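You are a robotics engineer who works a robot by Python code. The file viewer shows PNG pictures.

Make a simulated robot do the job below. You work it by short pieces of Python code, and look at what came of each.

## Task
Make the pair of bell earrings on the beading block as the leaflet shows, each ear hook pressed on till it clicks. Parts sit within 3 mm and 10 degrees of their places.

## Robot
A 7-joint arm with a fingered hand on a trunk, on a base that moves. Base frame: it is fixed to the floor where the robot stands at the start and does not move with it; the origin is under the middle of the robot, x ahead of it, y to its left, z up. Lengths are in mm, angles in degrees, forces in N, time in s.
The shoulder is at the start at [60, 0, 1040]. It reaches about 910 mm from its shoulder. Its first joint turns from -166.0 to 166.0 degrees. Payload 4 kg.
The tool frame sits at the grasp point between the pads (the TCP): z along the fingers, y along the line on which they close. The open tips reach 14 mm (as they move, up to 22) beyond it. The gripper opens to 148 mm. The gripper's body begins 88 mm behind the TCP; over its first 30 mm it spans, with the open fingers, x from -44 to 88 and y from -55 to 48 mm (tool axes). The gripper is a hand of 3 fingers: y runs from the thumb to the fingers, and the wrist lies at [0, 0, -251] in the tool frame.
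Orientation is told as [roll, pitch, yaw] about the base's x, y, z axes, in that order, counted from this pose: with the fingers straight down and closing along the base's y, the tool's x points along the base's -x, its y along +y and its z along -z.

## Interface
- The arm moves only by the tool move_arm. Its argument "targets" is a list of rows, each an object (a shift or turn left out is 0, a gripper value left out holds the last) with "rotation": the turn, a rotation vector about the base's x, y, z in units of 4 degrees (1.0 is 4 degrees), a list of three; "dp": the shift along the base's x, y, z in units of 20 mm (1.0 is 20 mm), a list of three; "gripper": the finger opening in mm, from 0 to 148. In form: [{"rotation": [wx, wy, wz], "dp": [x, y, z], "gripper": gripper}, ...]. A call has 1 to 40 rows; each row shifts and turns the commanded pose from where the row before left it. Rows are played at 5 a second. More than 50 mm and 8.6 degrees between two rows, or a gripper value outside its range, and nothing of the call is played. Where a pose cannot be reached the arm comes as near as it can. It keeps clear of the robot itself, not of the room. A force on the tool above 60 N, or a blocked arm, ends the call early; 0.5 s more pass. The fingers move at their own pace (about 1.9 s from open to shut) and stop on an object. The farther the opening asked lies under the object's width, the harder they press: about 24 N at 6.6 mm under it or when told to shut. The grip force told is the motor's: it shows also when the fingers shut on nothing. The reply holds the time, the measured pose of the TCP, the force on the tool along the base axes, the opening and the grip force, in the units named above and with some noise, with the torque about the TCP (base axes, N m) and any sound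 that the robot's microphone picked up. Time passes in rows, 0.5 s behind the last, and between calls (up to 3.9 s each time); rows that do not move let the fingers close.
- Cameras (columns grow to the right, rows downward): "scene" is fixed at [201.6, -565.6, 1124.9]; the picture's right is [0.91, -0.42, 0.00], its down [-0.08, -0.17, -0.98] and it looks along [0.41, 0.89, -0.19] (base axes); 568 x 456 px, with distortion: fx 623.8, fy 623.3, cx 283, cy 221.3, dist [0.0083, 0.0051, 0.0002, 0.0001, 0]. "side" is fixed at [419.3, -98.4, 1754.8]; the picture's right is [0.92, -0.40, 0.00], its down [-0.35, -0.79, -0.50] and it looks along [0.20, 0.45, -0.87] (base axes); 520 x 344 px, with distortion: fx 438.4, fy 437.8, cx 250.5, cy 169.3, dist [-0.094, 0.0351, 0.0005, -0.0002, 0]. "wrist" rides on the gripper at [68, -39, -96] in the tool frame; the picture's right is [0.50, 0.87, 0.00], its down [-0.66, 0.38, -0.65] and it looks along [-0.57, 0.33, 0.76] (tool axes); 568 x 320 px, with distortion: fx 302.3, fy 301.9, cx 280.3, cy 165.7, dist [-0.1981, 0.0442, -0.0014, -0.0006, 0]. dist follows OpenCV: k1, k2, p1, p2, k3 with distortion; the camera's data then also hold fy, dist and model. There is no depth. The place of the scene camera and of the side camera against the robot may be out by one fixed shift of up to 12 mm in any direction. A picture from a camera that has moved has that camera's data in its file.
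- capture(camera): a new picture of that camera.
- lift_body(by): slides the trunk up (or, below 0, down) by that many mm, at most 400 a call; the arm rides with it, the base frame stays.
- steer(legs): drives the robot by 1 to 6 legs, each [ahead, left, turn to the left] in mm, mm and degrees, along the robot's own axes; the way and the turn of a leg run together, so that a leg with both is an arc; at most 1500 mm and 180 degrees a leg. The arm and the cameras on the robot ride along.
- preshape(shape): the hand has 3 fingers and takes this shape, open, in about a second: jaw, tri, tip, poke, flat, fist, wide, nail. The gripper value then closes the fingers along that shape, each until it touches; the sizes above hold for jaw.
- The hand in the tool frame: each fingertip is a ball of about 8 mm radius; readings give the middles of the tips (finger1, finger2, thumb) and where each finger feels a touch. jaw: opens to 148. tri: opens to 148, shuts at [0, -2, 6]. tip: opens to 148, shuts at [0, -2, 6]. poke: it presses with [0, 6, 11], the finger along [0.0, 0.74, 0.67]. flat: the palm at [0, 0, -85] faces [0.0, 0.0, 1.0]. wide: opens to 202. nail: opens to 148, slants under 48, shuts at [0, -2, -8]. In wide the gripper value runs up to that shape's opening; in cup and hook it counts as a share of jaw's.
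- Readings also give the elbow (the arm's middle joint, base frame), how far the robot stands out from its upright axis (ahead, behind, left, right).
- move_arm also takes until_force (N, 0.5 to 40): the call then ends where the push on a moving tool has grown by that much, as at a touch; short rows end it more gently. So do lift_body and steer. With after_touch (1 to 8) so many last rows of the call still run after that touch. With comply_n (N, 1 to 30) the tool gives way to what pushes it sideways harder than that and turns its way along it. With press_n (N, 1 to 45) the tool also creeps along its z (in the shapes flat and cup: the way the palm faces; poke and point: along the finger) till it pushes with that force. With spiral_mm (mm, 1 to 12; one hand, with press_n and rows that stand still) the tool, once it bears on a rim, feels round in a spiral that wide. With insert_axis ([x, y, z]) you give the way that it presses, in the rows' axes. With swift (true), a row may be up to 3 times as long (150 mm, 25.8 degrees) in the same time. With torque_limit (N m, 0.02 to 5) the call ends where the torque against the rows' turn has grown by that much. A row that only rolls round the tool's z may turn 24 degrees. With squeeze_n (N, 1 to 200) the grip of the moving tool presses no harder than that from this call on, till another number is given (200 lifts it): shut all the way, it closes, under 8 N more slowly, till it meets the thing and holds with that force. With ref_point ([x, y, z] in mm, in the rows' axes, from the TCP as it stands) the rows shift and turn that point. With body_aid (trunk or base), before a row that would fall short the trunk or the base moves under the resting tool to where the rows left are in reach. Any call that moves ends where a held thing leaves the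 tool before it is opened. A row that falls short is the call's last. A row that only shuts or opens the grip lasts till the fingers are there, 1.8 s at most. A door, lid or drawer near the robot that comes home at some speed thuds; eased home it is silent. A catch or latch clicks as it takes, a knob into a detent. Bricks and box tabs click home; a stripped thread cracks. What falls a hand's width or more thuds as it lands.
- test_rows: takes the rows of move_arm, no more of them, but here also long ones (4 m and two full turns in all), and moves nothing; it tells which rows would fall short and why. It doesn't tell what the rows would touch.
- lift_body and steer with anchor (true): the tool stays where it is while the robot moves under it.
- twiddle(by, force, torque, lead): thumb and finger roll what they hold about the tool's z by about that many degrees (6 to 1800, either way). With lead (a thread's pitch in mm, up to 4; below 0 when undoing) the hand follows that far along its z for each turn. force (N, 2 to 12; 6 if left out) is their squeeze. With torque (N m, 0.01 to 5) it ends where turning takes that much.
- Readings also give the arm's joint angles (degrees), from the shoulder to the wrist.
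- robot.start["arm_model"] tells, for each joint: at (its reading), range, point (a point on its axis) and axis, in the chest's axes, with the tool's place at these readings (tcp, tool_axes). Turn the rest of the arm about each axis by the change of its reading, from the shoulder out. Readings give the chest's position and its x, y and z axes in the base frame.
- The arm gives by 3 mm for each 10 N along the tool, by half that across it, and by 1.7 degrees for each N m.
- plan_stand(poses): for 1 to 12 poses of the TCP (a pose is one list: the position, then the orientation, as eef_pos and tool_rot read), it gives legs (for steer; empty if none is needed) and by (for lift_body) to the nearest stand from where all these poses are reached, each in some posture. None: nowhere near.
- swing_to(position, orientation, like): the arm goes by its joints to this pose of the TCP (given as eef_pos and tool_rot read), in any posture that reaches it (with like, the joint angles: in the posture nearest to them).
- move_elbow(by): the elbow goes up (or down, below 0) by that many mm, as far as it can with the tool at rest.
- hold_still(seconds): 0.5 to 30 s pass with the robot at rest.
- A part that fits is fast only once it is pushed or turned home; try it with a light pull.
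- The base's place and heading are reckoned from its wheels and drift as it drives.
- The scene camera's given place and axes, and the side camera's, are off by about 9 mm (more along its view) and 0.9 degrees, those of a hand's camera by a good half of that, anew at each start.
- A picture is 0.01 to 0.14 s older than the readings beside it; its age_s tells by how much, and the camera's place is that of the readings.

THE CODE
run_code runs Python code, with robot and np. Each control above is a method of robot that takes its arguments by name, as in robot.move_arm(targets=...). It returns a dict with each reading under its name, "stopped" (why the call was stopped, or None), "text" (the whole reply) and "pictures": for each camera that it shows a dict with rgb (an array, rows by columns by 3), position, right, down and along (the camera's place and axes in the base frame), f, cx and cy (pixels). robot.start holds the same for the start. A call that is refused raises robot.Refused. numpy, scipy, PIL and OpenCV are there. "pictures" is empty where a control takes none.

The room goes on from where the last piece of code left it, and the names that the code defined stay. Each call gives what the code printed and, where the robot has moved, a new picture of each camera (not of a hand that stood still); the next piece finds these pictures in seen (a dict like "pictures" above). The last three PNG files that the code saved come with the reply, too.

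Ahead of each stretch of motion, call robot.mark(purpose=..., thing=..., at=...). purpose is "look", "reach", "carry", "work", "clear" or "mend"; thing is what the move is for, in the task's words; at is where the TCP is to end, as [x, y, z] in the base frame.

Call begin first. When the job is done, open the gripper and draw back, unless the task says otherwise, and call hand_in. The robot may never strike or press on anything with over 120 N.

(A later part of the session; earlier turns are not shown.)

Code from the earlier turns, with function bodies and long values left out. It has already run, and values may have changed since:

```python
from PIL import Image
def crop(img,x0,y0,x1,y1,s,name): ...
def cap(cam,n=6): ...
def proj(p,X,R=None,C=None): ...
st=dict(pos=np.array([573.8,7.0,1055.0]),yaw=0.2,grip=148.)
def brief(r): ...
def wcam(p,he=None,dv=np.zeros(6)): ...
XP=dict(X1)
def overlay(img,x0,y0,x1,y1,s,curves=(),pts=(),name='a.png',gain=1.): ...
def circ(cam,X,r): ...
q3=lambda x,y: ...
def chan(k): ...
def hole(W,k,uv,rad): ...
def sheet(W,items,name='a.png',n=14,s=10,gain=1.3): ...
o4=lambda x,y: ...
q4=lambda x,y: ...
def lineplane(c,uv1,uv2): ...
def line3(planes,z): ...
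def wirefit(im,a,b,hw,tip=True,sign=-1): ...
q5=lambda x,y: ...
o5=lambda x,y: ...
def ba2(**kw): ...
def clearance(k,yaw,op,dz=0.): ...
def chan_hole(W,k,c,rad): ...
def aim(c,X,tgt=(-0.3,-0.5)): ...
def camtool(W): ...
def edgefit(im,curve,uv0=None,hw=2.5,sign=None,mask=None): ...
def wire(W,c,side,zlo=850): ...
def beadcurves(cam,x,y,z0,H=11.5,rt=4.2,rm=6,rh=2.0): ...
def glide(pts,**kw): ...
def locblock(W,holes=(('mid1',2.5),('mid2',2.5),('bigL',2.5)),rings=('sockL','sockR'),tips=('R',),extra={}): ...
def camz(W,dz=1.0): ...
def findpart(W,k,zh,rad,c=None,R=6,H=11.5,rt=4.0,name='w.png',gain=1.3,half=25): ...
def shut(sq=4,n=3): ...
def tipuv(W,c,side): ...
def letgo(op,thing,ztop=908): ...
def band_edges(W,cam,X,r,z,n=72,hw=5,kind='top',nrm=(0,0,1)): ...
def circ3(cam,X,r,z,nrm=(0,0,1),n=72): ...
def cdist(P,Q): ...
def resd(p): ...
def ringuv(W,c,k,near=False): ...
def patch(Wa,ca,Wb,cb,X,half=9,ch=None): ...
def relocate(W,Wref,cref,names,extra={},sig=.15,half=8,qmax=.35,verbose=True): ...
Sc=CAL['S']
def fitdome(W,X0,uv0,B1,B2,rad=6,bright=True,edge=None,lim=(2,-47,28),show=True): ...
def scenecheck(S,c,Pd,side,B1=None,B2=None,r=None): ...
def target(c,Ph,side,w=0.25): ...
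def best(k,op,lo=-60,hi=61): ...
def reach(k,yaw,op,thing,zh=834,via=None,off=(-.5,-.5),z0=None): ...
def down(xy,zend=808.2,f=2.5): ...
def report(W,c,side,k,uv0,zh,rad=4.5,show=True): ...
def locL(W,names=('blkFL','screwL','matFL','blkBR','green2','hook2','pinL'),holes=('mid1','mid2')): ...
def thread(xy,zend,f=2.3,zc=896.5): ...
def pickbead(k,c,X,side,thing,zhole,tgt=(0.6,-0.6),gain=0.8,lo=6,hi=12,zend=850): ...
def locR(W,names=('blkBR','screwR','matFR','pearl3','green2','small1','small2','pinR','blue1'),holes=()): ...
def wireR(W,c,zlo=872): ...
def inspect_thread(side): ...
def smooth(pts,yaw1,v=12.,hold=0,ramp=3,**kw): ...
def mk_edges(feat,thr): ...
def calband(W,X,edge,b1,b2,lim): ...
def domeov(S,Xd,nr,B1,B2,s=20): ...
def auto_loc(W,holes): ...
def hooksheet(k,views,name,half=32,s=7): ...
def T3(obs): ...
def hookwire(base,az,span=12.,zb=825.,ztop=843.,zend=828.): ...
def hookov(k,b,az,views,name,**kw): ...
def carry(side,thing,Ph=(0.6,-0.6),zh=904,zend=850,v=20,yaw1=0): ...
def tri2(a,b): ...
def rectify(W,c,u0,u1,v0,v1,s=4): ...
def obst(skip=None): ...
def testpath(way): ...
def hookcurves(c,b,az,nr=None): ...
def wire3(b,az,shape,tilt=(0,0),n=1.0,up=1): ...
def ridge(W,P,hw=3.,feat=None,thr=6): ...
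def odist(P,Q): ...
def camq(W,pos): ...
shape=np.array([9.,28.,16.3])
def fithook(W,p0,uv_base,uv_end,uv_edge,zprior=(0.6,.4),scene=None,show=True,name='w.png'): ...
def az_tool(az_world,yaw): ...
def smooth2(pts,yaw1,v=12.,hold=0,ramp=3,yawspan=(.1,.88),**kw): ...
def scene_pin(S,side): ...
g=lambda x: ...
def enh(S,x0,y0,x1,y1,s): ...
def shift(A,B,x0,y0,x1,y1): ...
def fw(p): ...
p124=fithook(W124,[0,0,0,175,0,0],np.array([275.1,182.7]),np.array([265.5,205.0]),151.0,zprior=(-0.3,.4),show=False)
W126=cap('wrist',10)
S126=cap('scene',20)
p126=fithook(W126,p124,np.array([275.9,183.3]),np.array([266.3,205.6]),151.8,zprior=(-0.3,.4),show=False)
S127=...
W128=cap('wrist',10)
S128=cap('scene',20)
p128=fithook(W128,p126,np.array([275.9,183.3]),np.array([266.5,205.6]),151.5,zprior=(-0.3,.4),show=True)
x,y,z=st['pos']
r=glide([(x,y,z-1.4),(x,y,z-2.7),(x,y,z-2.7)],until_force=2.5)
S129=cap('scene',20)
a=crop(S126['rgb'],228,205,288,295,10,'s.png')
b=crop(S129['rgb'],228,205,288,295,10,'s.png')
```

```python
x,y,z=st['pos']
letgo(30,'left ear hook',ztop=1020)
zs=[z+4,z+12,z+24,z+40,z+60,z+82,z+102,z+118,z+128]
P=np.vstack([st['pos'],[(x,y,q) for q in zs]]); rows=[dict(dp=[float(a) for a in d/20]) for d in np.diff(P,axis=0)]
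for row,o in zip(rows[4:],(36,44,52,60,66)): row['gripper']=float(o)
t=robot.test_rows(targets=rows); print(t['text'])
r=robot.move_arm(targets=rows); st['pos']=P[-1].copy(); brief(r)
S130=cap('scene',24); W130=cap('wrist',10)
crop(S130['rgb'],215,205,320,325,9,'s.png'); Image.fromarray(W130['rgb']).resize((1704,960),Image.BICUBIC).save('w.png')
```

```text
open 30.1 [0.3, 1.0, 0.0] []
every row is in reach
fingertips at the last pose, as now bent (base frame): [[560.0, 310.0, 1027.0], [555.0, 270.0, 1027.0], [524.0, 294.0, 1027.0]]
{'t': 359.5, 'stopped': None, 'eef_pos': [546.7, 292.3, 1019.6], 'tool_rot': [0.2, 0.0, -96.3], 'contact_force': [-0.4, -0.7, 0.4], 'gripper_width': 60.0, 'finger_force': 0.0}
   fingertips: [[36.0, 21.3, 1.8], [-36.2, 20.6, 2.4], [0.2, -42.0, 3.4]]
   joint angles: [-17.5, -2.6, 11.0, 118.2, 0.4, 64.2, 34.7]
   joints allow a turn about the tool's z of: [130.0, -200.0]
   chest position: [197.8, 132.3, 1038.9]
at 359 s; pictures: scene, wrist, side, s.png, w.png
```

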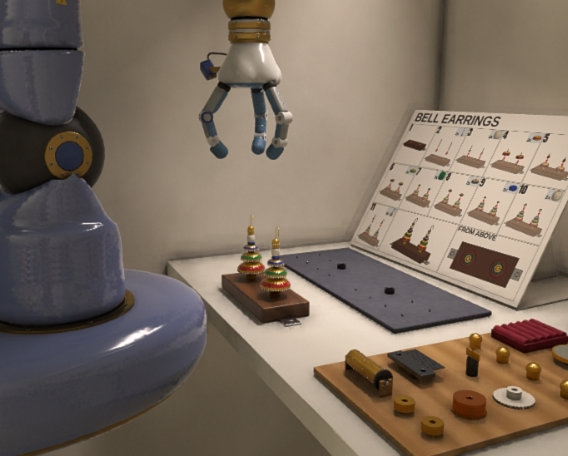

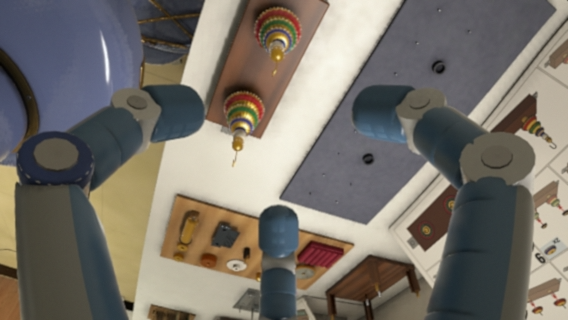

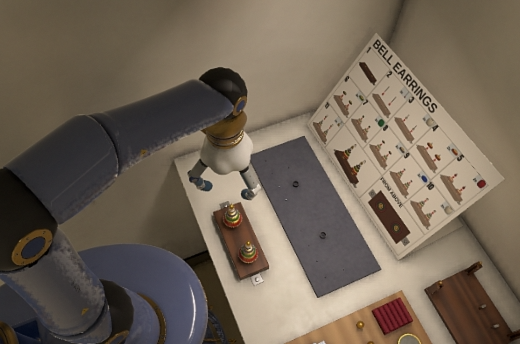

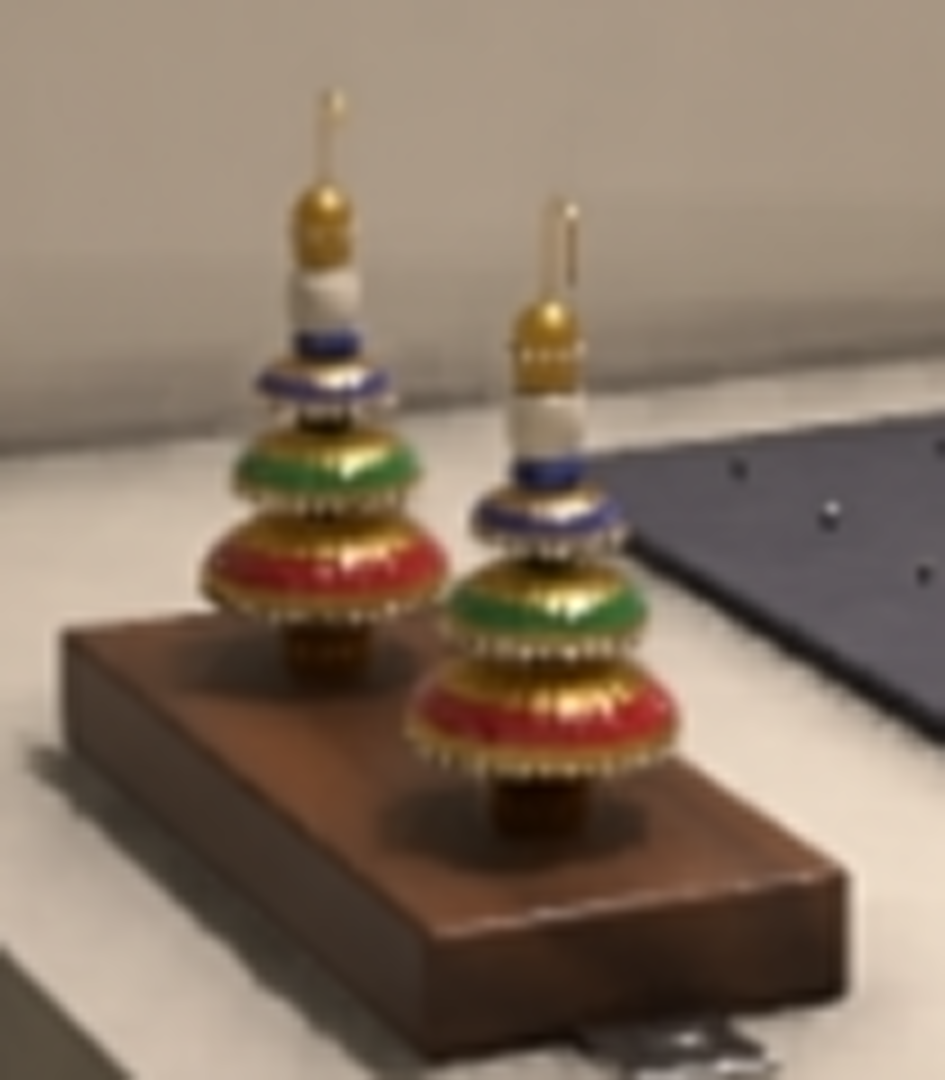

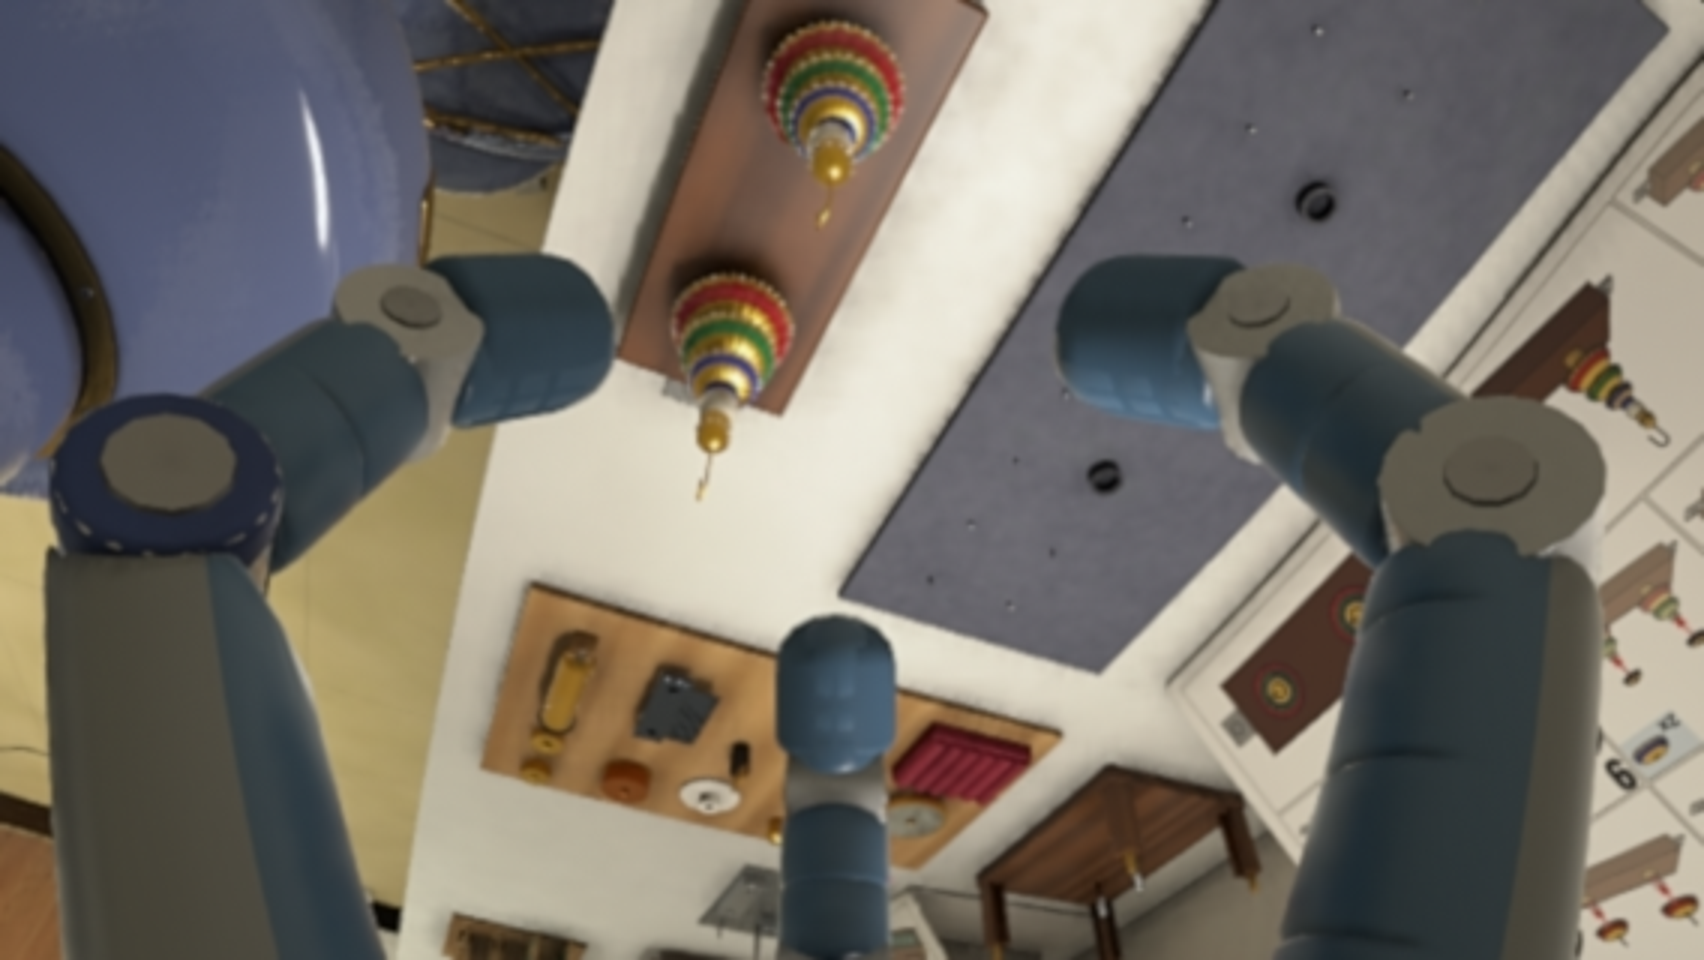

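```python
c=wcam(W130); outs=[]
for side,uv0,box in (('L',(277.0,54.0),(262,45,292,82)),('R',(237.3,144.5),(220,135,250,172))):
    b=np.r_[XP['tip'+side][:2],892.3]; d=np.array(uv0)-proj(c,b+[0,0,7.3])[0]; print(side,'offset px',d.round(1))
    cv=[(proj(c,wire3(b,a,shape,(0,0),.5,up=1)[0])+d,col) for a,col in ((-90.4,(0,255,0)),(-80.4,(255,0,0)),(-100.4,(0,0,255)))]
    overlay(W130['rgb'],*box,24,name='w.png',gain=1.1,curves=cv); outs.append(np.array(Image.open('w.png')))
Image.fromarray(np.hstack(outs)).save('w.png')
outs=[]
for side,box in (('L',(240,210,264,240)),('R',(265,222,289,252))):
    b=np.r_[XP['tip'+side][:2],892.3]
    overlay(S130['rgb'],*box,28,name='s.png',gain=1.3,curves=[(proj(Sc,wire3(b,-90.4,shape,(0,0),.5,up=1)[0]),(0,255,0)),(circ(Sc,b,5.1),(0,255,255))]); outs.append(np.array(Image.open('s.png')))
Image.fromarray(np.hstack(outs)).save('s.png')
```

```text
L offset px [ 1.5 -0.5]
R offset px [1.5 0. ]
at 359 s; pictures: w.png, s.png
```

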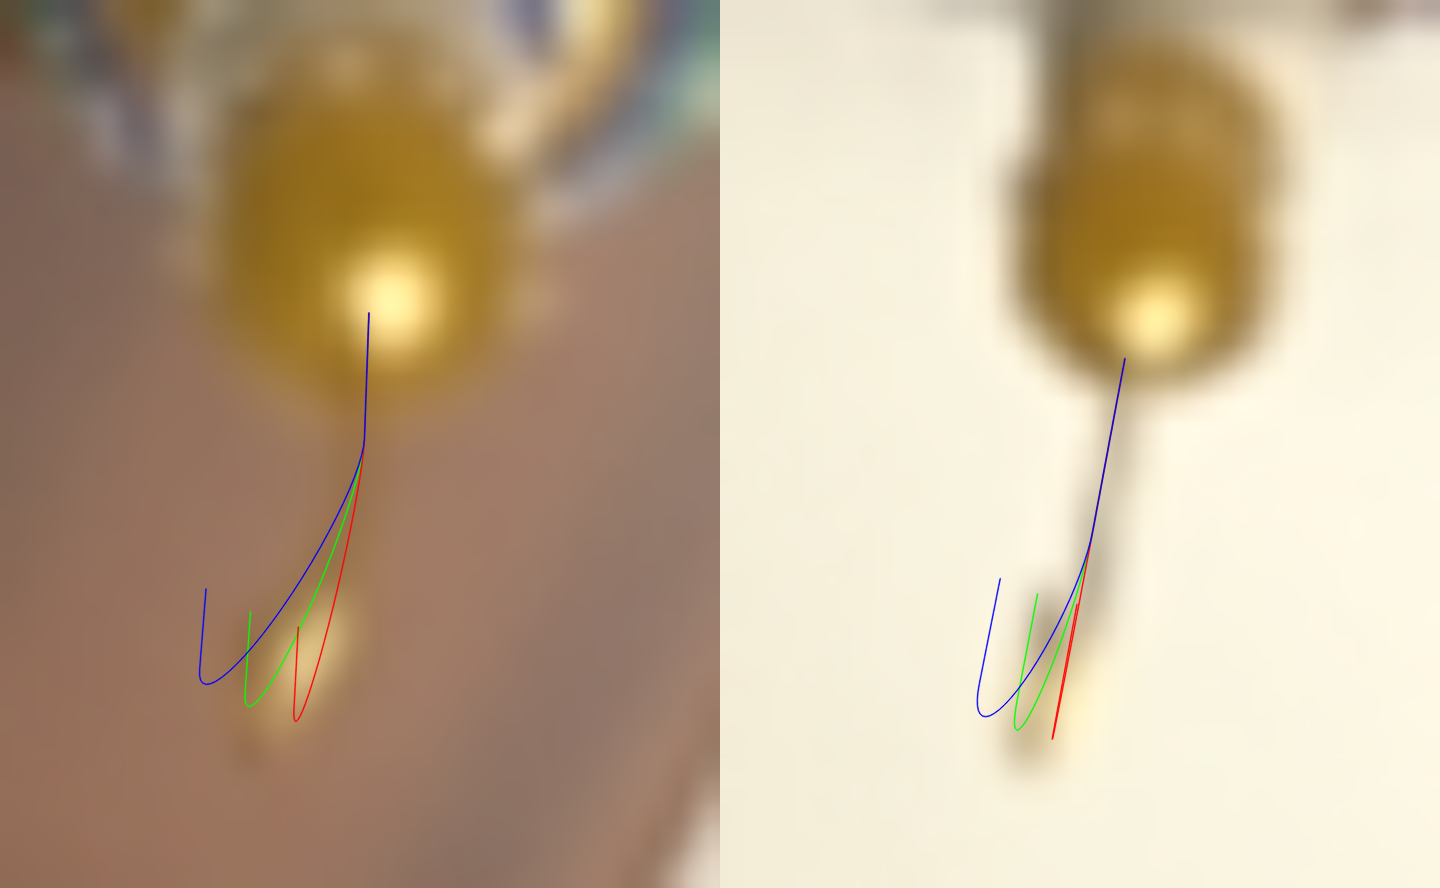

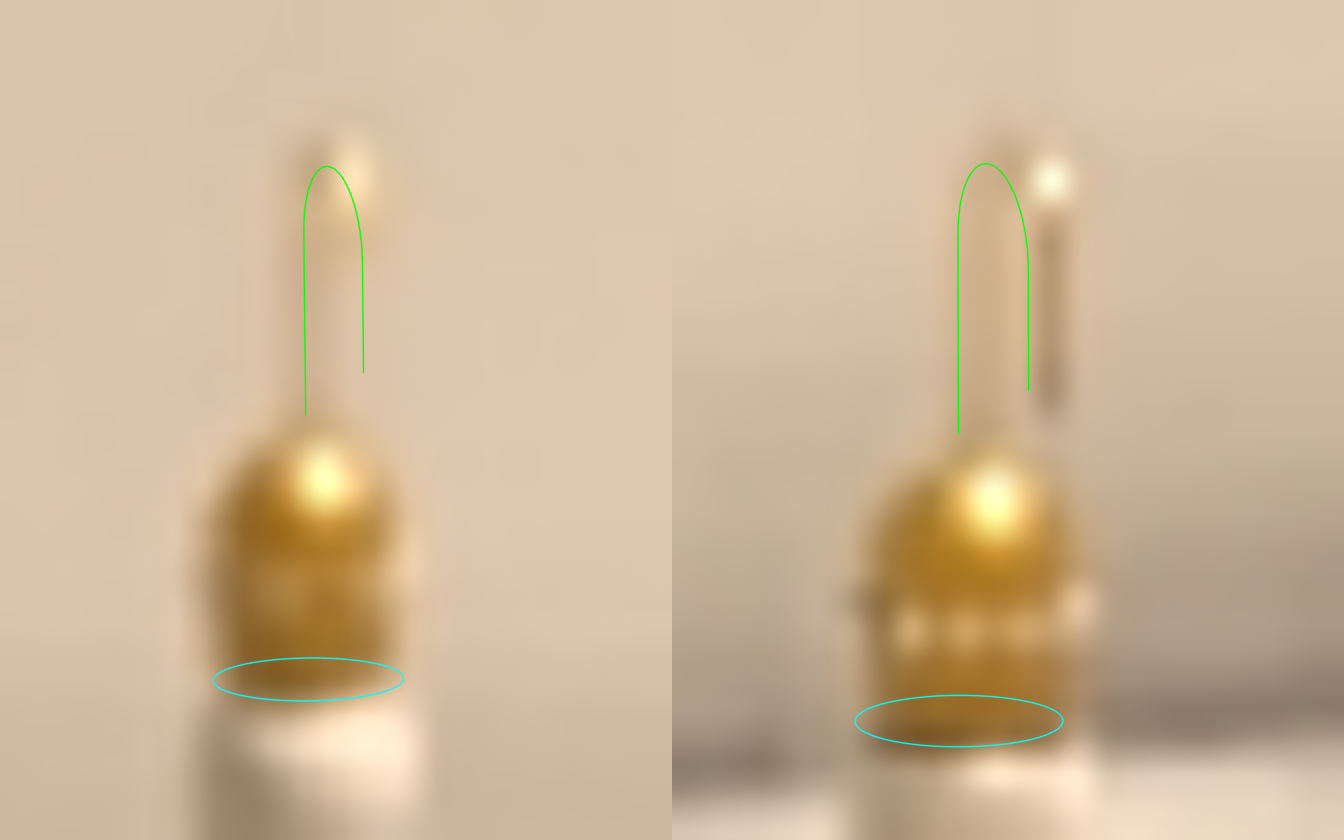

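Request:
hand_in()

```text
Handed in.
```

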